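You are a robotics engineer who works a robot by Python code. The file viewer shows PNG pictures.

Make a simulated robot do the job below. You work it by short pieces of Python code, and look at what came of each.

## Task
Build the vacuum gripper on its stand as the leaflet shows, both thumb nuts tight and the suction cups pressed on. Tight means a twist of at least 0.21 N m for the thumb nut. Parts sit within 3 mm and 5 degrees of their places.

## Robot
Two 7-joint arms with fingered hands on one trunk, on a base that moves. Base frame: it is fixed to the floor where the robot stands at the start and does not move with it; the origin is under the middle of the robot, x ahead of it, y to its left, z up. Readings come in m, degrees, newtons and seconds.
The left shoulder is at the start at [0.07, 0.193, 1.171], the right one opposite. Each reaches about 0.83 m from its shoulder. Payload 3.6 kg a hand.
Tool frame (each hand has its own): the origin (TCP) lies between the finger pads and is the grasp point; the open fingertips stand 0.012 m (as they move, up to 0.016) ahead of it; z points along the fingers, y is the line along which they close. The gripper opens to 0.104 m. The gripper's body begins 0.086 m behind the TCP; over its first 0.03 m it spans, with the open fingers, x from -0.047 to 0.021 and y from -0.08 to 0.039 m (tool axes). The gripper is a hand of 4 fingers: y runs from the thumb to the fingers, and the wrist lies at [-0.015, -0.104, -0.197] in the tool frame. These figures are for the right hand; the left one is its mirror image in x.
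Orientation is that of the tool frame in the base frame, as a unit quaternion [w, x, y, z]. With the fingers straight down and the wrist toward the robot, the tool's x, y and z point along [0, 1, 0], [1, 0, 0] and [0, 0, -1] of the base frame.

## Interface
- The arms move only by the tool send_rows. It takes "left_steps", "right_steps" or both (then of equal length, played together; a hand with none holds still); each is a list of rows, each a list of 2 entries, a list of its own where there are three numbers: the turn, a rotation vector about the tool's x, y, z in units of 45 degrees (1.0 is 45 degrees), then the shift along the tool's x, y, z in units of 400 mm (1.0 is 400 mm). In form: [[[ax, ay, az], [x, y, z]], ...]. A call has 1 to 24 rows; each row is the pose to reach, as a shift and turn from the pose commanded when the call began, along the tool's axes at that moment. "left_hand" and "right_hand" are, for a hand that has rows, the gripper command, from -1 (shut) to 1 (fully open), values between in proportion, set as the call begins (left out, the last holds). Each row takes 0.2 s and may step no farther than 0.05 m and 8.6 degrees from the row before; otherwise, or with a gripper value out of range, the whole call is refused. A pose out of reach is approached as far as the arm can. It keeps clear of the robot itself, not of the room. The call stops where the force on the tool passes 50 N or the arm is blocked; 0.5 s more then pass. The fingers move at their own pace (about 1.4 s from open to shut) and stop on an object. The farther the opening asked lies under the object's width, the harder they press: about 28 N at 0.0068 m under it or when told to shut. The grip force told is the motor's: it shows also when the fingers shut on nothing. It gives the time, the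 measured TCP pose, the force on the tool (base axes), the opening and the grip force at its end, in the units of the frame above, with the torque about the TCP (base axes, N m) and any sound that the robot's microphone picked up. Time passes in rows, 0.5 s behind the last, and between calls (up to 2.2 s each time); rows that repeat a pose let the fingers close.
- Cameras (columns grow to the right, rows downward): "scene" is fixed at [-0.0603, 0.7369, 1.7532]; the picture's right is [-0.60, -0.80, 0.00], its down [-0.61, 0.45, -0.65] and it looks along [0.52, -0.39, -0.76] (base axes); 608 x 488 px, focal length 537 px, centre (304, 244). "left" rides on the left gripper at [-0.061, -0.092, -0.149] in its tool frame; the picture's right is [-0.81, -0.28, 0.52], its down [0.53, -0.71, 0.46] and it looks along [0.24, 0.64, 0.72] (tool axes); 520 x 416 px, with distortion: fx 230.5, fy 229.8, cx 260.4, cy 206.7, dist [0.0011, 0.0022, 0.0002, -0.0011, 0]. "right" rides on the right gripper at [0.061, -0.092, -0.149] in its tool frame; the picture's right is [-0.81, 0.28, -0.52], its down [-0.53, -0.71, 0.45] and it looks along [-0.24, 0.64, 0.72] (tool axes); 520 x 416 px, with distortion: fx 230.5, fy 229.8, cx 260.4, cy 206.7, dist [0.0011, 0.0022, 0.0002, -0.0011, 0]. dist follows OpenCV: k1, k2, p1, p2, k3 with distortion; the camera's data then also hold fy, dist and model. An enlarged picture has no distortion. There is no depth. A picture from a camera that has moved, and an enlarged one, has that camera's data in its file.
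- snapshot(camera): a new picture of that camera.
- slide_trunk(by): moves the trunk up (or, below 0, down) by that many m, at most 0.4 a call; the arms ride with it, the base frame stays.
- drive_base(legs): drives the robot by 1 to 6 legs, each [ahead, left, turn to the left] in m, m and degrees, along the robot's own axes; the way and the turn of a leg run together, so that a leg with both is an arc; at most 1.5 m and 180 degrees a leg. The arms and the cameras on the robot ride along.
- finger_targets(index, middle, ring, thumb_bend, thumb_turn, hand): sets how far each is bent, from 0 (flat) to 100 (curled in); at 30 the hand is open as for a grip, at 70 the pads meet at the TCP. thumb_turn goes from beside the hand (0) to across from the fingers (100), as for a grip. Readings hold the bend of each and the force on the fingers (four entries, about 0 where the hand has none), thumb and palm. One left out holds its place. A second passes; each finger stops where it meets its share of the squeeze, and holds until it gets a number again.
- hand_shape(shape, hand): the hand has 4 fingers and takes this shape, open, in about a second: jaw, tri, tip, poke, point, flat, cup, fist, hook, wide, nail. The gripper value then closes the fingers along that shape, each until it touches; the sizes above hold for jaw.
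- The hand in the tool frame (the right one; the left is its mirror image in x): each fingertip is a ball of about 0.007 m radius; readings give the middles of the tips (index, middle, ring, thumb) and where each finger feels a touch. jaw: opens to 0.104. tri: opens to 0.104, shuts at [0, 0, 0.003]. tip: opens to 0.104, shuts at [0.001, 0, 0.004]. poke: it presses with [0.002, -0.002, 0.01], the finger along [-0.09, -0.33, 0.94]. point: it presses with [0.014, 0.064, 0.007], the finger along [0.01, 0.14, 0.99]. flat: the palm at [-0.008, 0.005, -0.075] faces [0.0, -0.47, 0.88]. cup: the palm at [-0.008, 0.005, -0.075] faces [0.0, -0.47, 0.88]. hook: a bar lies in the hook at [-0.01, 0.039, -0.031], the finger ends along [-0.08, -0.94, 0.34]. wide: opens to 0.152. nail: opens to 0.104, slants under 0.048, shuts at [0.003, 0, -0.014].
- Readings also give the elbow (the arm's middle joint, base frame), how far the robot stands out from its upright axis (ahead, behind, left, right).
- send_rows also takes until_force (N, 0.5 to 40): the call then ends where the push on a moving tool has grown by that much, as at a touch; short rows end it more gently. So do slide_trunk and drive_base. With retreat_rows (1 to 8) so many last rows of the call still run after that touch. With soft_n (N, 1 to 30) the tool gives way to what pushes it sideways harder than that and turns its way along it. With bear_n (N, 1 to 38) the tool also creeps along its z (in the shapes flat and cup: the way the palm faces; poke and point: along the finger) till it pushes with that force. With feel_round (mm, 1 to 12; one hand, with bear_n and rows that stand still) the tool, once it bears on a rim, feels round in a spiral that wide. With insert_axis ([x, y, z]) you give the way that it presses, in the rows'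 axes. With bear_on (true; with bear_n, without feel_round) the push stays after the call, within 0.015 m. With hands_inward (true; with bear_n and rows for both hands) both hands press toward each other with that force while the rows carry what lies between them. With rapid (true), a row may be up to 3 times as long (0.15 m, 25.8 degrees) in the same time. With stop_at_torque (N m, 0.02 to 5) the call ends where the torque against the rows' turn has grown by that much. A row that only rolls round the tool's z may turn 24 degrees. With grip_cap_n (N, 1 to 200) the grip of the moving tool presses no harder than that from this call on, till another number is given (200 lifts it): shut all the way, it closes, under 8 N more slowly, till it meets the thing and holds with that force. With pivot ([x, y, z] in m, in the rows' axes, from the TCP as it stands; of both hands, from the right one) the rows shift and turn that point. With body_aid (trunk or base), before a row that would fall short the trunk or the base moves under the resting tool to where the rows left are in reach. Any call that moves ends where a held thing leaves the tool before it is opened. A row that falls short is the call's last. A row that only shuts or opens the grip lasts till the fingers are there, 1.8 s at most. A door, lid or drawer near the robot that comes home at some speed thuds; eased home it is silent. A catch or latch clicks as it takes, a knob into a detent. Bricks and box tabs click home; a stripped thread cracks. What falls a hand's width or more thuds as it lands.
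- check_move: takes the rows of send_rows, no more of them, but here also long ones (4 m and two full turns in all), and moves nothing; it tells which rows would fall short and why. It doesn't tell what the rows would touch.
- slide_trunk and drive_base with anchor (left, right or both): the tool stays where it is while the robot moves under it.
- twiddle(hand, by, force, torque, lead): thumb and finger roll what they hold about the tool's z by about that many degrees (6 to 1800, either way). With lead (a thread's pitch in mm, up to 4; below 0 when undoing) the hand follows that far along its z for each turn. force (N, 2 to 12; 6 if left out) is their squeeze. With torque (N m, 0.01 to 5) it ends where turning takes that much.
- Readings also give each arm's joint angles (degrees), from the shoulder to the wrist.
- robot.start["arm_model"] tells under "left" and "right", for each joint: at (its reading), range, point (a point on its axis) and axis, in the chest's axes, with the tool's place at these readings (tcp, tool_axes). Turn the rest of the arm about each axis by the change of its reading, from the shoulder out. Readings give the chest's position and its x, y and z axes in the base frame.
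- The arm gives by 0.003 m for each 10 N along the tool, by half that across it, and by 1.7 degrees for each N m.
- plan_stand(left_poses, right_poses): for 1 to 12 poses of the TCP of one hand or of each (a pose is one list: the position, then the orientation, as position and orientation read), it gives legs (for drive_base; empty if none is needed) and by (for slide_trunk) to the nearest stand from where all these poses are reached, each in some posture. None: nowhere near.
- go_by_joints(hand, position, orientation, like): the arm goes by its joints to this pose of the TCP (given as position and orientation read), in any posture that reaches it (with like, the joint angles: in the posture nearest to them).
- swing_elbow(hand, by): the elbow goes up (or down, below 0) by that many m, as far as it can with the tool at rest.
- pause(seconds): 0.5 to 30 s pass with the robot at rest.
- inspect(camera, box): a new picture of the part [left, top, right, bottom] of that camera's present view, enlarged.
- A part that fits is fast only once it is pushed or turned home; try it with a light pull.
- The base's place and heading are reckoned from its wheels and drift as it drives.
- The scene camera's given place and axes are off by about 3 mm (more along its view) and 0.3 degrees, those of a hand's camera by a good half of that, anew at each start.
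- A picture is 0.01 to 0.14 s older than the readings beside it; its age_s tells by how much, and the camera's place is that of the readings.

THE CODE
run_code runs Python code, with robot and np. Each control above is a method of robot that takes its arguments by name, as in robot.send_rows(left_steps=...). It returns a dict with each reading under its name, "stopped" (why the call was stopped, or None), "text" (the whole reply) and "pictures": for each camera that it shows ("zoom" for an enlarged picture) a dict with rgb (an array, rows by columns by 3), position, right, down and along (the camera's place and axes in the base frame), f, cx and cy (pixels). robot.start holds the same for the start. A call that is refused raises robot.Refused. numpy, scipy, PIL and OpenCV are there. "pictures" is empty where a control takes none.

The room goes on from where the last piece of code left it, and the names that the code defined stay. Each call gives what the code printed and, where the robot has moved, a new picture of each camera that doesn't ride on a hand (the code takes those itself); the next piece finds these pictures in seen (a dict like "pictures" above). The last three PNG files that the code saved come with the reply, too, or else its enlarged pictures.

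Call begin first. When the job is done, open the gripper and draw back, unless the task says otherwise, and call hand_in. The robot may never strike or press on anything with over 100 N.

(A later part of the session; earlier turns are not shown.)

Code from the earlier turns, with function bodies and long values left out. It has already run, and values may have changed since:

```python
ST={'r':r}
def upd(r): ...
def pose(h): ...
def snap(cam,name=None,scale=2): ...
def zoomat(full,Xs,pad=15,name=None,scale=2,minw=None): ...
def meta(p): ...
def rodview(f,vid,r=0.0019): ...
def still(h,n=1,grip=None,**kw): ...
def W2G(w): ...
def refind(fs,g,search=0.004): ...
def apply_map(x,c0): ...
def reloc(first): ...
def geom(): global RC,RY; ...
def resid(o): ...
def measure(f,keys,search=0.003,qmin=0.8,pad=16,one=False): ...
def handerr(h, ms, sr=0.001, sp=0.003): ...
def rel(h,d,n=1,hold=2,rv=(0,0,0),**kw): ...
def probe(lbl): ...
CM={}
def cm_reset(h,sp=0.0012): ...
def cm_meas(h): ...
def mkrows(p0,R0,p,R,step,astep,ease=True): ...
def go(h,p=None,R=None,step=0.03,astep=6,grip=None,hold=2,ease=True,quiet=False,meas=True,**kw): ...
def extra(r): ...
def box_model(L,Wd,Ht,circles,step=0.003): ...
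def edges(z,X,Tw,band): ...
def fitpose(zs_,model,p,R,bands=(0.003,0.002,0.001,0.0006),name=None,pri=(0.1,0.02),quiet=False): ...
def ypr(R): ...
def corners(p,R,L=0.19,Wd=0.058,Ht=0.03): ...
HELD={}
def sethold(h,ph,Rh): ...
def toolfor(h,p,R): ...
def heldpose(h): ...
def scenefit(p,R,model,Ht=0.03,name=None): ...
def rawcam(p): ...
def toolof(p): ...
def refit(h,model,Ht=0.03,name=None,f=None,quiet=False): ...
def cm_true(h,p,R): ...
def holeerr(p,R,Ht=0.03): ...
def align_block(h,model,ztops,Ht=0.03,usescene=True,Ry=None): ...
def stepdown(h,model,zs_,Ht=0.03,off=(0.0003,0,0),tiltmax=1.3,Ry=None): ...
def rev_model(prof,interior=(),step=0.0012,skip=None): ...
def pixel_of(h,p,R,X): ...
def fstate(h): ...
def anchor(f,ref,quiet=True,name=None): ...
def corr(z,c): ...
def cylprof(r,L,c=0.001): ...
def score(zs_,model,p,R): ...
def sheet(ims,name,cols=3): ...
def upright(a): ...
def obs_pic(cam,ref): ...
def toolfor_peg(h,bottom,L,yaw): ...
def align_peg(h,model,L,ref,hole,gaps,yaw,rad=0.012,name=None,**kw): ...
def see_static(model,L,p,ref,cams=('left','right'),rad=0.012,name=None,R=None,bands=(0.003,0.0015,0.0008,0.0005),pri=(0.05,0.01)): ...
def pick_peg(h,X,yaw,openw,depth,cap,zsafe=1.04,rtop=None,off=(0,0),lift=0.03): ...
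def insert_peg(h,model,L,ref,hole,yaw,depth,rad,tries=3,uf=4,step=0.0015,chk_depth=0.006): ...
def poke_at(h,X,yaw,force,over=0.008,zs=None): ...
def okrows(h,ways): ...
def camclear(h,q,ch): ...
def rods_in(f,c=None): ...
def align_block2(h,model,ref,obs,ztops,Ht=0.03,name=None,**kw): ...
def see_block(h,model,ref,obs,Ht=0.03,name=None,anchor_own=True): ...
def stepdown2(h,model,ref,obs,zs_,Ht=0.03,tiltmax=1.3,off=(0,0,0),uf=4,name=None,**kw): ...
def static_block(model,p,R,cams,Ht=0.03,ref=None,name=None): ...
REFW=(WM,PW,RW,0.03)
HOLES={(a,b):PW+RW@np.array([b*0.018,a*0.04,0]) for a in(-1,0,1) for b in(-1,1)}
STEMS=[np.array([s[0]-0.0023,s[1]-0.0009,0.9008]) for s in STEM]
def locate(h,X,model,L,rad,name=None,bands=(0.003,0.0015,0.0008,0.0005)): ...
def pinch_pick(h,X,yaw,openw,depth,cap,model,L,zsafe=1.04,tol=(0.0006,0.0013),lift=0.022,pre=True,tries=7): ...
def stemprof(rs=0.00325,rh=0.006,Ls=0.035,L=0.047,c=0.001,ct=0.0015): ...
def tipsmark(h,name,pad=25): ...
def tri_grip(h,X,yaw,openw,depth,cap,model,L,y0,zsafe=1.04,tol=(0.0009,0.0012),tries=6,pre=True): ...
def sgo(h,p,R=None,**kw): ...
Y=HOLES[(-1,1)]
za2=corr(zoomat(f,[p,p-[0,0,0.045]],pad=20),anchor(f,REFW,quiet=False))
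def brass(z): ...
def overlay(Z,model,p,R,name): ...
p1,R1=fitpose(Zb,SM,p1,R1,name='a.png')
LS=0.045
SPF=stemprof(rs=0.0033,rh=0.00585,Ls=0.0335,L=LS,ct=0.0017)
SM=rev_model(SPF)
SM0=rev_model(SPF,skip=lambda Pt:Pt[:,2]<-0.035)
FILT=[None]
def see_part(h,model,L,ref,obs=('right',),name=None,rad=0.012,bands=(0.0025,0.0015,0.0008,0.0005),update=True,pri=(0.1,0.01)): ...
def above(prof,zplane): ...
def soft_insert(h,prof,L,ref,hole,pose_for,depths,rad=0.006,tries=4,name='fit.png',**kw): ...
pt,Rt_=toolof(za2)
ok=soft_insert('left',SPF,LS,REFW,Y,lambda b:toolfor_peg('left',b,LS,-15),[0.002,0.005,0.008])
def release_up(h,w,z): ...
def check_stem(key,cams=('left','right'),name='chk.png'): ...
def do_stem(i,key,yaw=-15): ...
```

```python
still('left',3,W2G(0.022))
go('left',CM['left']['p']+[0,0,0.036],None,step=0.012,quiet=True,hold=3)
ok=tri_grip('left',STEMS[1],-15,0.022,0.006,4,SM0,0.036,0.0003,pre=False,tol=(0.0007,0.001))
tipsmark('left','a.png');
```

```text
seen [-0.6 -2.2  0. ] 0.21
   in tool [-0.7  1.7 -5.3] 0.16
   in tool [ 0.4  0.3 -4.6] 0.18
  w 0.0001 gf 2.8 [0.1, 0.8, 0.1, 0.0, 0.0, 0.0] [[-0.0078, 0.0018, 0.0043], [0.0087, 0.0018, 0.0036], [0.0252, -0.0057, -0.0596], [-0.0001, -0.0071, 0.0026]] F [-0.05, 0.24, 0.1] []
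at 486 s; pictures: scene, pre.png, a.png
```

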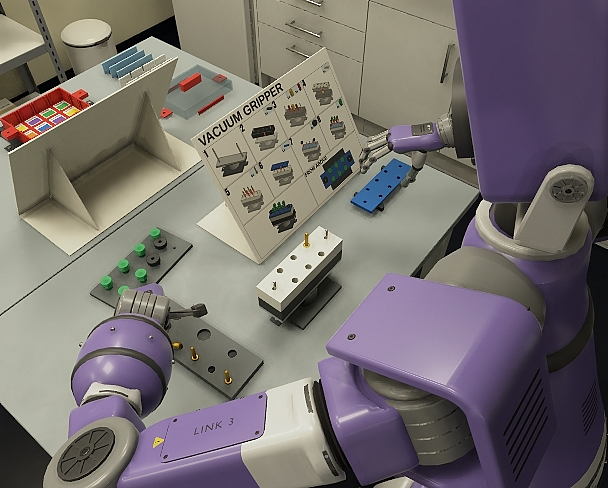

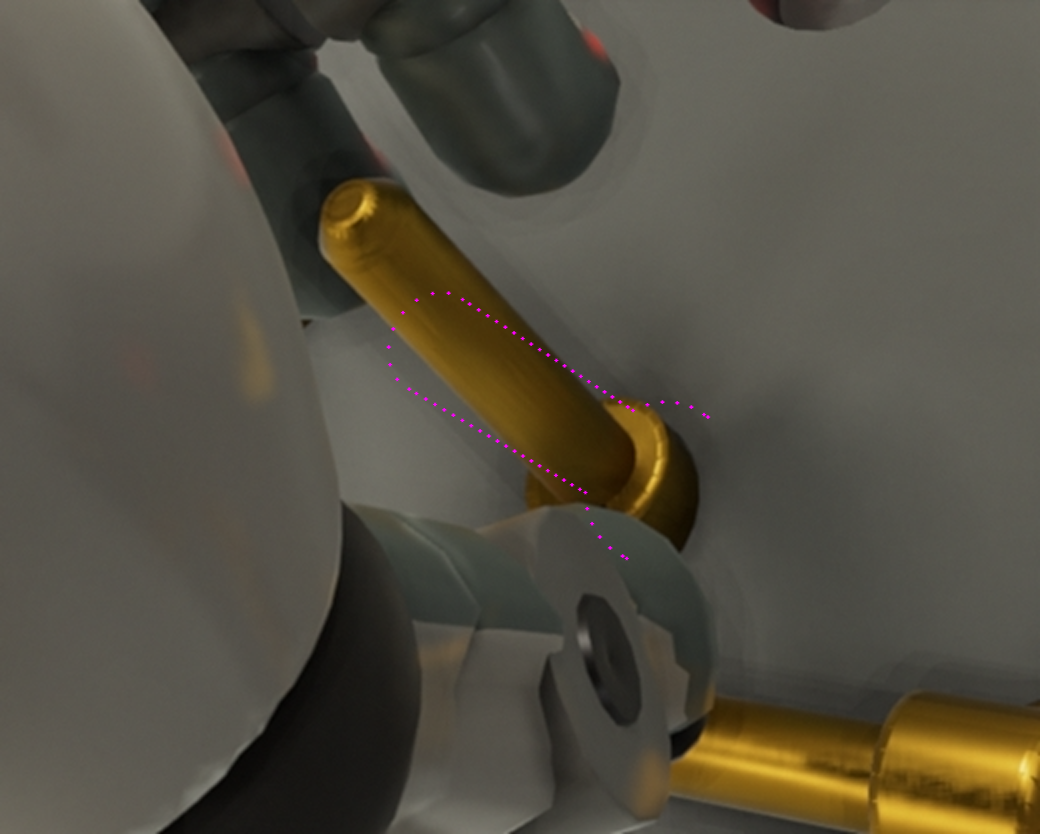

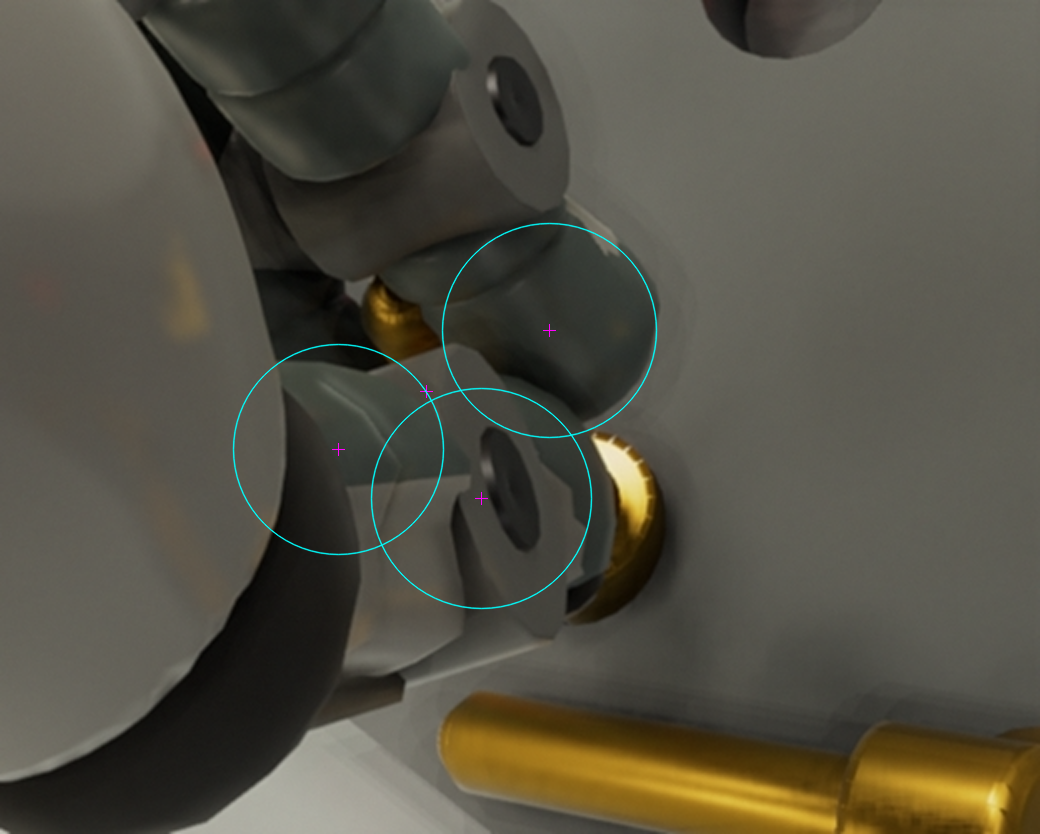

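```python
print(ST['r']['left_bend'])
ims=[]
def shot(h='left'):
    f=snap(h);pt,Rt_=toolof(f);return zoomat(f,[pt,pt-[0,0,0.04]],pad=25)
r=upd(robot.finger_targets(index=55,hand='left'));fstate('left');print(r['left_bend']);ims.append(shot()['rgb'])
r=upd(robot.finger_targets(thumb_bend=55,hand='left'));fstate('left');print(r['left_bend']);ims.append(shot()['rgb'])
r=upd(robot.finger_targets(middle=55,hand='left'));fstate('left');print(r['left_bend']);ims.append(shot()['rgb'])
sheet(ims,'s.png')
```

```text
[71.0, 72.0, 98.0, 69.0, 100.0]
  w 0.0001 gf 0.2 [0.1, 0.1, 0.1, 0.0, 0.0, 0.0] [[-0.0083, 0.0061, 0.0031], [0.0087, 0.0018, 0.0036], [0.0247, -0.0056, -0.0608], [0.0005, -0.006, 0.0017]] F [0.15, 0.12, -0.34] []
[70.0, 72.0, 99.0, 69.0, 100.0]
  w 0.0176 gf 0.2 [0.0, 0.0, 0.0, 0.0, 0.1, 0.1] [[-0.0081, 0.013, 0.0041], [0.0095, 0.0009, 0.0028], [0.0247, -0.0056, -0.0608], [0.0012, -0.0192, 0.0037]] F [-0.01, 0.03, 0.0] []
[66.0, 72.0, 99.0, 63.0, 100.0]
  w 0.0323 gf 0.1 [0.0, 0.1, 0.1, 0.1, 0.1, 0.0] [[-0.006, 0.0185, 0.004], [0.0086, 0.0069, 0.0021], [0.0247, -0.0056, -0.0608], [0.0032, -0.0285, 0.0033]] F [-0.19, -0.02, 0.03] []
[62.0, 70.0, 99.0, 56.0, 100.0]
at 490 s; pictures: scene, s.png
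```

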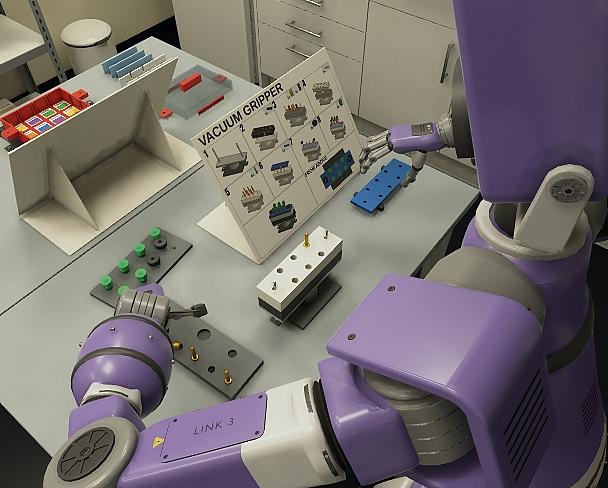

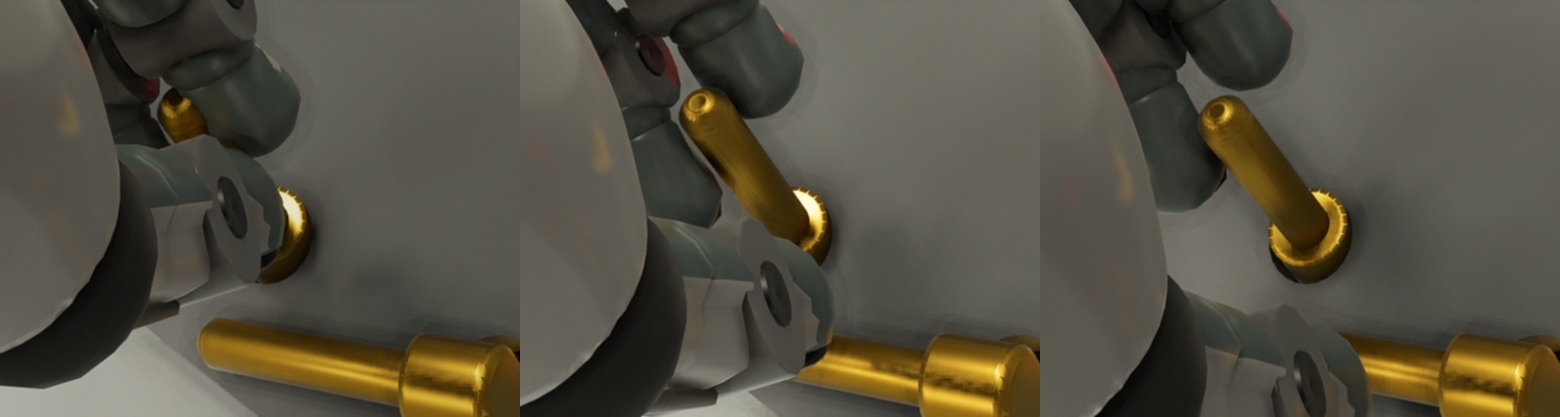

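```python
upd(robot.pause(seconds=1.5));fstate('left')
go('left',CM['left']['p']+[0,0,0.035],None,step=0.008,quiet=True,hold=3)
upd(robot.hand_shape(shape='tri',hand='left'));still('left',3,W2G(0.026))
def fit_lean(X,base,guess_axis,poses,name='fit.png',model=None,L=0.036):
    model=model or SM0;Z=[]
    for p,y in poses:
        sgo('left',p,y,quiet=True,hold=3);f=snap('left');Z.append(zoomat(f,[X,base],pad=22))
    Z=[brass(z) for z in Z];a=np.array(guess_axis)/np.linalg.norm(guess_axis)
    p1,R1=fitpose(Z,model,base+a*LS,upright(a).T,bands=(0.004,0.003,0.0015,0.0008,0.0005),pri=(0.2,0.005));overlay(Z,model,p1,R1,name)
    print(p1,'bottom',p1-LS*R1[:,2],'lean',np.degrees(R1[:2,2]),[round(float(score([z],model,p1,R1)),2) for z in Z]);return p1,R1
X=STEMS[1];base=X-[0,0,LS]
pl1,Rl1=fit_lean(X,base,[0.2,0.0,1],[((X[0]-0.01,X[1]+0.02,0.94),-15),((X[0]+0.04,X[1]+0.06,0.94),-40)])
```

```text
w 0.0396 gf 0.1 [0.1, 0.1, 0.0, 0.0, 0.0, 0.1] [[-0.0055, 0.0254, 0.0039], [0.0108, 0.0146, 0.0021], [0.0247, -0.0056, -0.0608], [0.0032, -0.0285, 0.0033]] F [-0.02, -0.07, -0.02] []
fit: 95/122 inliers, rms 0.057 mm
[0.5193 0.6247 0.8964] bottom [0.5197 0.6246 0.8514] lean [-0.4654  0.0793] [0.66, 0.53]
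at 499 s; pictures: scene, fit.png
```

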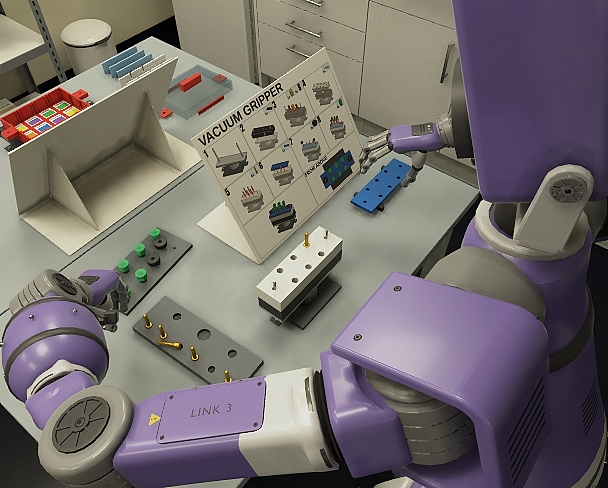

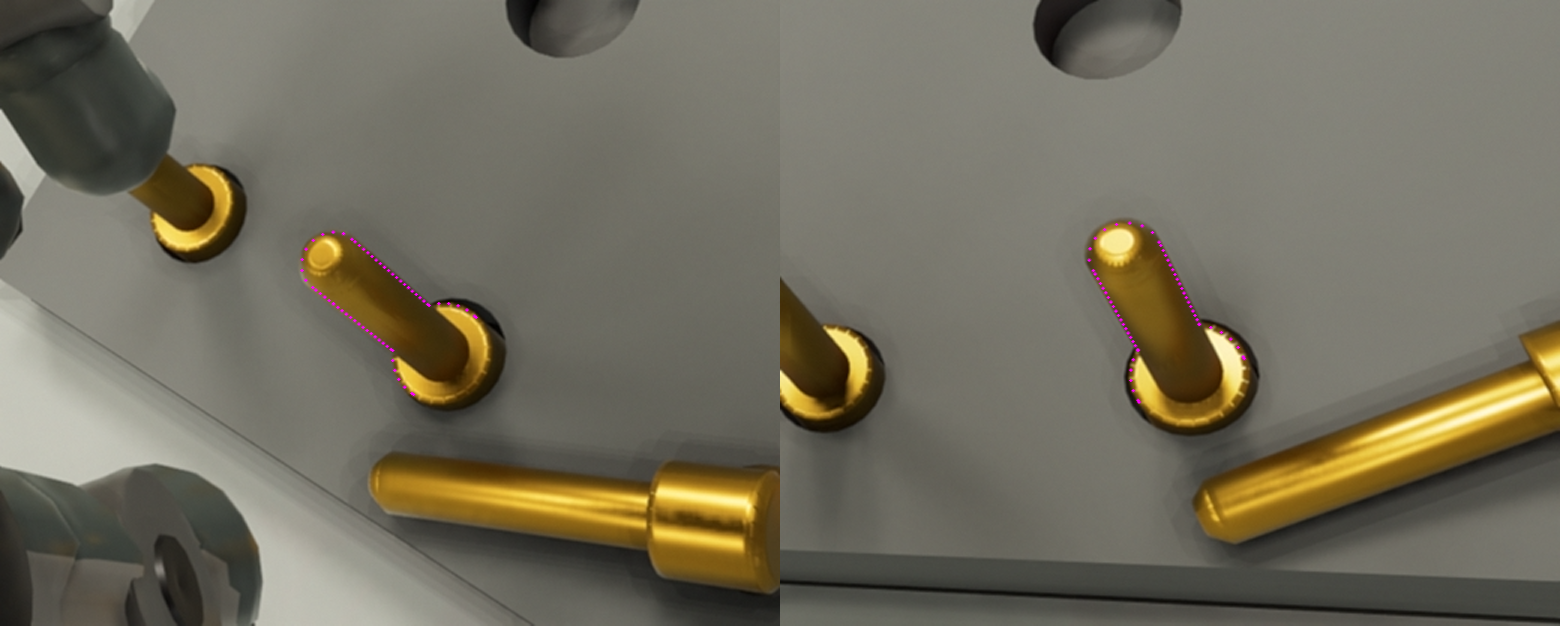

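```python
def stem_pick(i,yaw=-15,cap=3.5):
    if not tri_grip('left',STEMS[i],yaw,0.022,0.006,cap,SM0,0.036,0.0003,zsafe=max(0.96,min(1.055,CM['left']['p'][2])),tol=(0.0006,0.0009),tries=8): return False
    still('left',4);ff=ST['r']['left_finger forces'];tipsmark('left','a.png')
    if min(ff[0],ff[1],ff[4])<0.7: print('GRIP DOUBTFUL',ff);return False
    return True
def stem_place(key,yaw=-15):
    Y=HOLES[key];FILT[0]=brass
    r=go('left',CM['left']['p']+[0,0,0.018],None,step=0.002,quiet=True,ease=False);fstate('left')
    ff=ST['r']['left_finger forces']
    if r['stopped'] or min(ff[0],ff[1],ff[4])<0.7: print('LOST?');tipsmark('left','a.png');return False
    c=CM['left']['p'];sgo('left',(c[0]+0.01,c[1],1.055),None,quiet=True,step=0.025)
    sgo('left',(Y[0],Y[1],1.055),yaw,quiet=True,step=0.025)
    o=HELD['left'][0];HELD['left']=(np.array([0.0004,0.001,o[2]+0.001]),HELD['left'][1])
    align_peg('left',SM,LS,REFW,Y,[0.016,0.008,0.004,0.006,0.003],yaw,rad=0.006,name='a.png')
    if not soft_insert('left',SPF,LS,REFW,Y,lambda b:toolfor_peg('left',b,LS,yaw),[0.002,0.005,0.008]): print('NOT IN');return False
    go('left',*toolfor_peg('left',Y-[0,0,0.0110],LS,yaw),step=0.001,ease=False,meas=False,until_force=2.5,quiet=True)
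    still('left',3,W2G(0.02));upd(robot.pause(seconds=1.5))
    release_up('left',0.02,1.055)
    go('left',(0.46,0.42,1.055),-15,hold=3,quiet=True)
    check_stem(key);return True
ok=stem_pick(1);print(ok)
```

```text
seen [-1.4 -0.3 -0. ] 0.52
   in tool [ 2.9  1.  -3.4] 0.58
   in tool [ 2.   0.7 -5.6] 0.55
   in tool [ 1.4 -0.3 -5.7] 0.63
   in tool [ 1.4  0.2 -6.9] 0.59
   in tool [ 1.8  0.6 -4.7] 0.6
   in tool [ 2.9  1.2 -5.4] 0.59
   in tool [ 1.7  0.3 -4.8] 0.63
   in tool [ 1.8  0.4 -6. ] 0.59
  w 0.0 gf 3.0 [0.0, 0.8, 0.0, 0.1, 0.1, 0.0] [[-0.008, 0.0018, 0.004], [0.0089, 0.0027, 0.0027], [0.0251, -0.006, -0.0618], [0.0001, -0.0052, 0.0027]] F [0.05, 0.09, 0.37] []
GRIP DOUBTFUL [0.0, 0.8, 0.0, 0.1, 0.0, 0.0]
False
at 515 s; pictures: scene, pre.png, a.png
```

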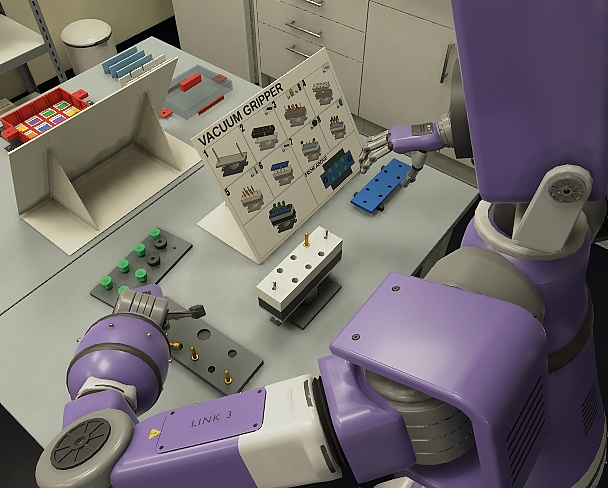

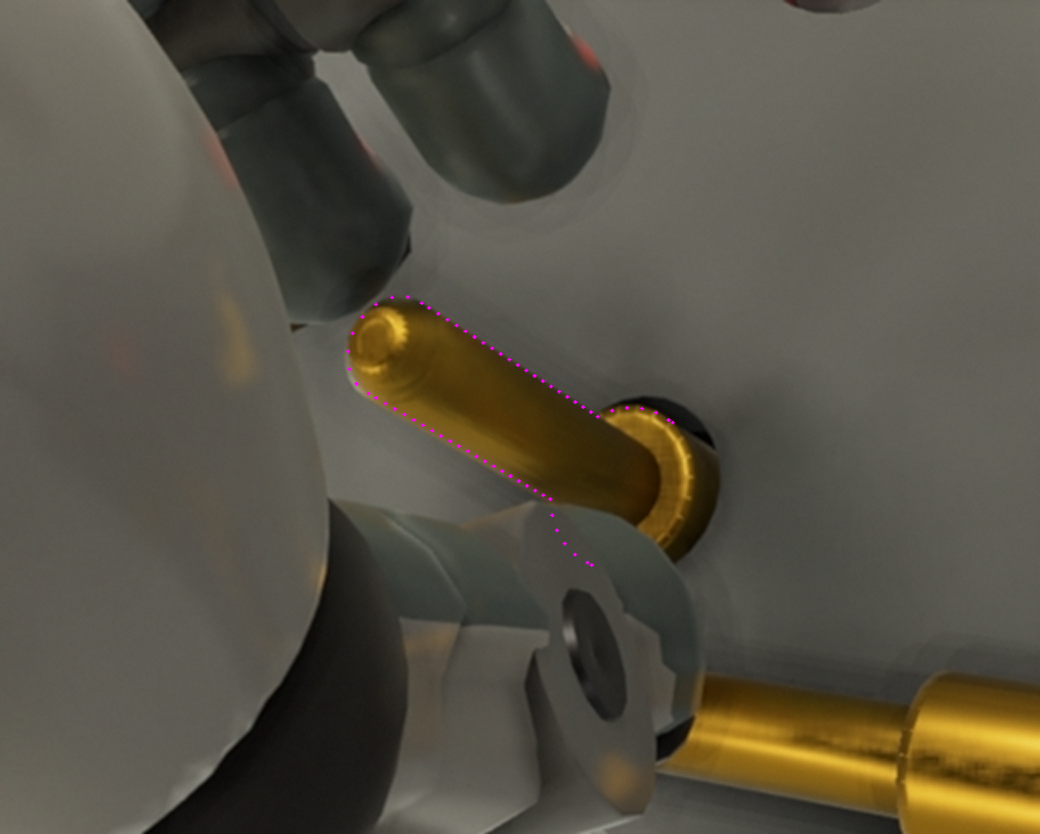

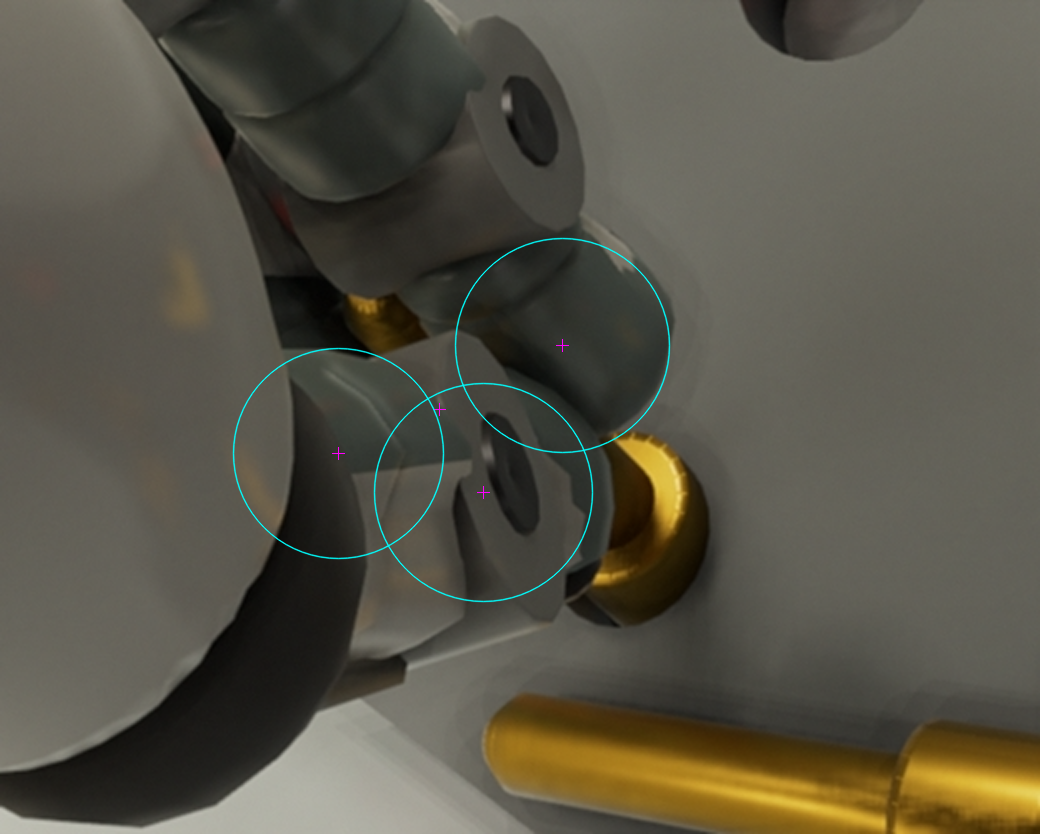

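```python
r=upd(robot.finger_targets(index=55,thumb_bend=58,hand='left'));upd(robot.pause(seconds=2));fstate('left')
r=upd(robot.finger_targets(middle=55,hand='left'));upd(robot.pause(seconds=4));fstate('left')
ims=[shot()['rgb']]
go('left',CM['left']['p']+[0,0,0.05],None,step=0.008,quiet=True,hold=3)
upd(robot.hand_shape(shape='tip',hand='left'));still('left',3,W2G(0.010));fstate('left');print(ST['r']['left_bend'])
ims.append(shot()['rgb'])
r=upd(robot.finger_targets(middle=66,thumb_bend=58,hand='left'));fstate('left');print(r['left_bend'])
for i in range(2):
    r=upd(robot.pause(seconds=2));fstate('left');print(r['left_bend'],r['left_shape'])
ims.append(shot()['rgb'])
sheet(ims,'s.png')
```

```text
w 0.0221 gf 0.7 [0.4, 0.4, 0.0, 0.1, 0.0, 0.0] [[-0.0081, 0.0103, 0.0028], [0.0093, 0.0026, 0.0037], [0.0251, -0.006, -0.0618], [0.0027, -0.0258, 0.0023]] F [-0.01, 0.1, -0.02] []
  w 0.0374 gf 0.0 [0.0, 0.0, 0.0, 0.0, 0.1, 0.0] [[-0.006, 0.0267, 0.0039], [0.0108, 0.0201, 0.0029], [0.0251, -0.006, -0.0618], [0.0015, -0.0245, 0.0031]] F [0.13, 0.04, 0.13] []
  w 0.0113 gf 0.1 [0.1, 0.0, 0.0, 0.0, 0.0, 0.0] [[-0.0016, 0.0089, 0.0028], [0.0087, -0.0028, -0.0522], [0.0249, -0.0066, -0.0604], [0.0, -0.0098, 0.0014]] F [0.05, -0.04, -0.07] []
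[70.0, 96.0, 98.0, 66.0, 100.0]
  w 0.0219 gf 0.1 [0.0, 0.0, 0.1, 0.0, 0.0, 0.1] [[-0.0012, 0.0126, 0.0039], [0.0102, -0.0043, -0.0462], [0.0243, -0.0071, -0.0544], [0.0005, -0.0248, 0.003]] F [0.09, 0.02, 0.03] []
[65.0, 92.0, 95.0, 58.0, 100.0]
  w 0.0219 gf 0.0 [0.0, 0.1, 0.0, 0.0, 0.0, 0.0] [[-0.0012, 0.0126, 0.0039], [0.0084, 0.0011, -0.0343], [0.0243, -0.0071, -0.0544], [0.0005, -0.0248, 0.003]] F [-0.14, -0.03, 0.08] []
[65.0, 86.0, 95.0, 58.0, 100.0] fingers
  w 0.0219 gf 0.0 [0.0, 0.0, 0.1, 0.0, 0.1, 0.0] [[-0.0012, 0.0126, 0.0039], [0.0093, 0.0003, -0.0302], [0.0243, -0.0071, -0.0544], [0.0005, -0.0248, 0.003]] F [0.0, -0.02, 0.03] []
[65.0, 83.0, 95.0, 58.0, 100.0] fingers
at 535 s; pictures: scene, s.png
```

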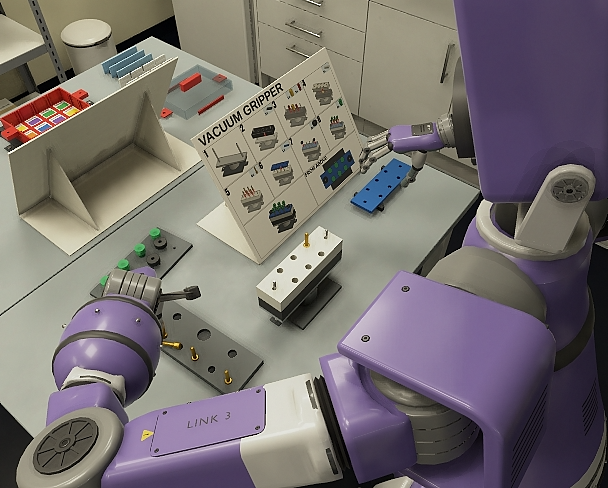

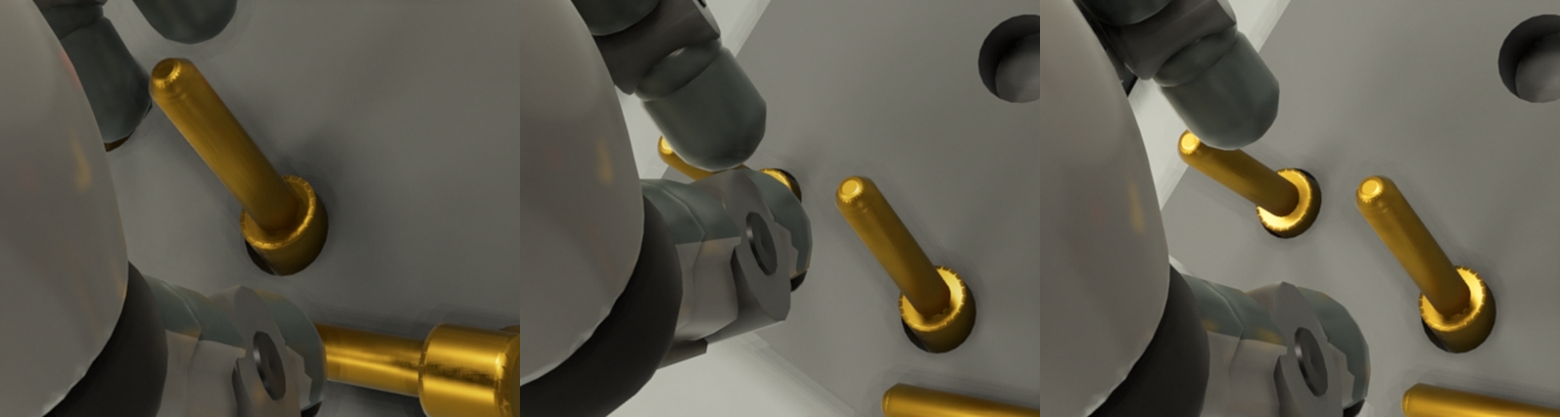

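```python
still('left',2,grip_cap_n=20)
r=upd(robot.finger_targets(middle=65,hand='left'));fstate('left');print(r['left_bend'])
for i in range(2):
    r=upd(robot.pause(seconds=2));fstate('left');print(r['left_bend'],r['left_shape'])
tipsmark('left','a.png',pad=30);
```

```text
w 0.0224 gf 0.2 [0.0, 0.1, 0.0, 0.0, 0.1, 0.0] [[-0.0013, 0.0117, 0.0052], [0.0098, 0.0041, -0.0077], [0.0243, -0.0071, -0.0544], [0.0005, -0.0248, 0.003]] F [0.1, -0.07, 0.15] []
[64.0, 74.0, 95.0, 58.0, 100.0]
  w 0.022 gf 0.0 [0.0, 0.0, 0.0, 0.1, 0.0, 0.0] [[-0.0006, 0.0117, 0.0041], [0.0108, 0.012, 0.0042], [0.0243, -0.0071, -0.0544], [0.0005, -0.0248, 0.003]] F [-0.06, 0.26, -0.02] []
[65.0, 66.0, 95.0, 58.0, 100.0] fingers
  w 0.022 gf 0.0 [0.0, 0.0, 0.1, 0.0, 0.1, 0.0] [[-0.0006, 0.0117, 0.0041], [0.0108, 0.012, 0.0042], [0.0243, -0.0071, -0.0544], [0.0005, -0.0248, 0.003]] F [0.03, 0.01, -0.18] []
[65.0, 66.0, 95.0, 58.0, 100.0] fingers
at 541 s; pictures: scene, a.png
```

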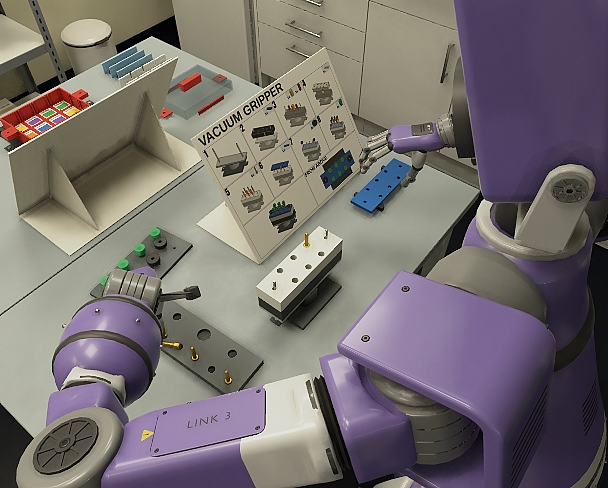

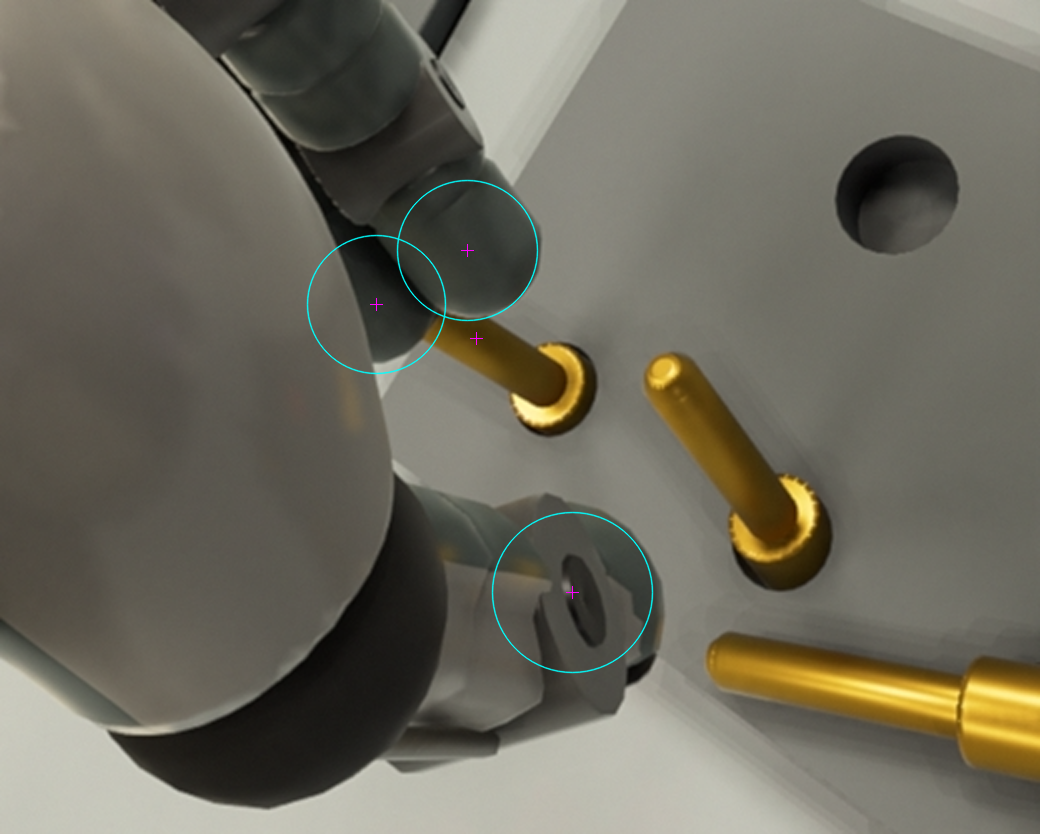

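```python
r=upd(robot.finger_targets(middle=68.5,thumb_bend=56,hand='left'));upd(robot.pause(seconds=1));fstate('left');print(r['left_bend'])
def groove(h='left',rs=0.0087):
    t=np.array(ST['r'][h+'_fingertips']);a,b=t[0][:2],t[1][:2];m=(a+b)/2;d=b-a;s=np.linalg.norm(d);n=np.array([d[1],-d[0]])/s
    if n[1]>0: n=-n
    return m+n*np.sqrt(rs**2-(s/2)**2),n
print(groove())
X=STEMS[1];base=X-[0,0,LS]
pl1,Rl1=fit_lean(X,base+[0,0,0.002],[0.22,-0.04,1],[((X[0]-0.01,X[1]+0.02,0.94),-15),((X[0]+0.04,X[1]+0.06,0.94),-40),((X[0]+0.0,X[1]+0.0,0.95),15)])
```

```text
w 0.0224 gf 0.0 [0.1, 0.1, 0.0, 0.0, 0.0, 0.1] [[-0.0009, 0.0116, 0.0045], [0.0113, 0.0097, 0.004], [0.0243, -0.0071, -0.0544], [0.0007, -0.0262, 0.0031]] F [0.13, -0.1, 0.17] []
[66.0, 67.0, 95.0, 58.0, 100.0]
(array([0.0043, 0.0046]), array([-0.1539, -0.9881]))
fit: 55/93 inliers, rms 0.066 mm
[0.534  0.621  0.9006] bottom [0.5138 0.6242 0.8605] lean [25.6403 -4.1194] [0.04, 0.09, 0.38]
at 549 s; pictures: scene, fit.png
```

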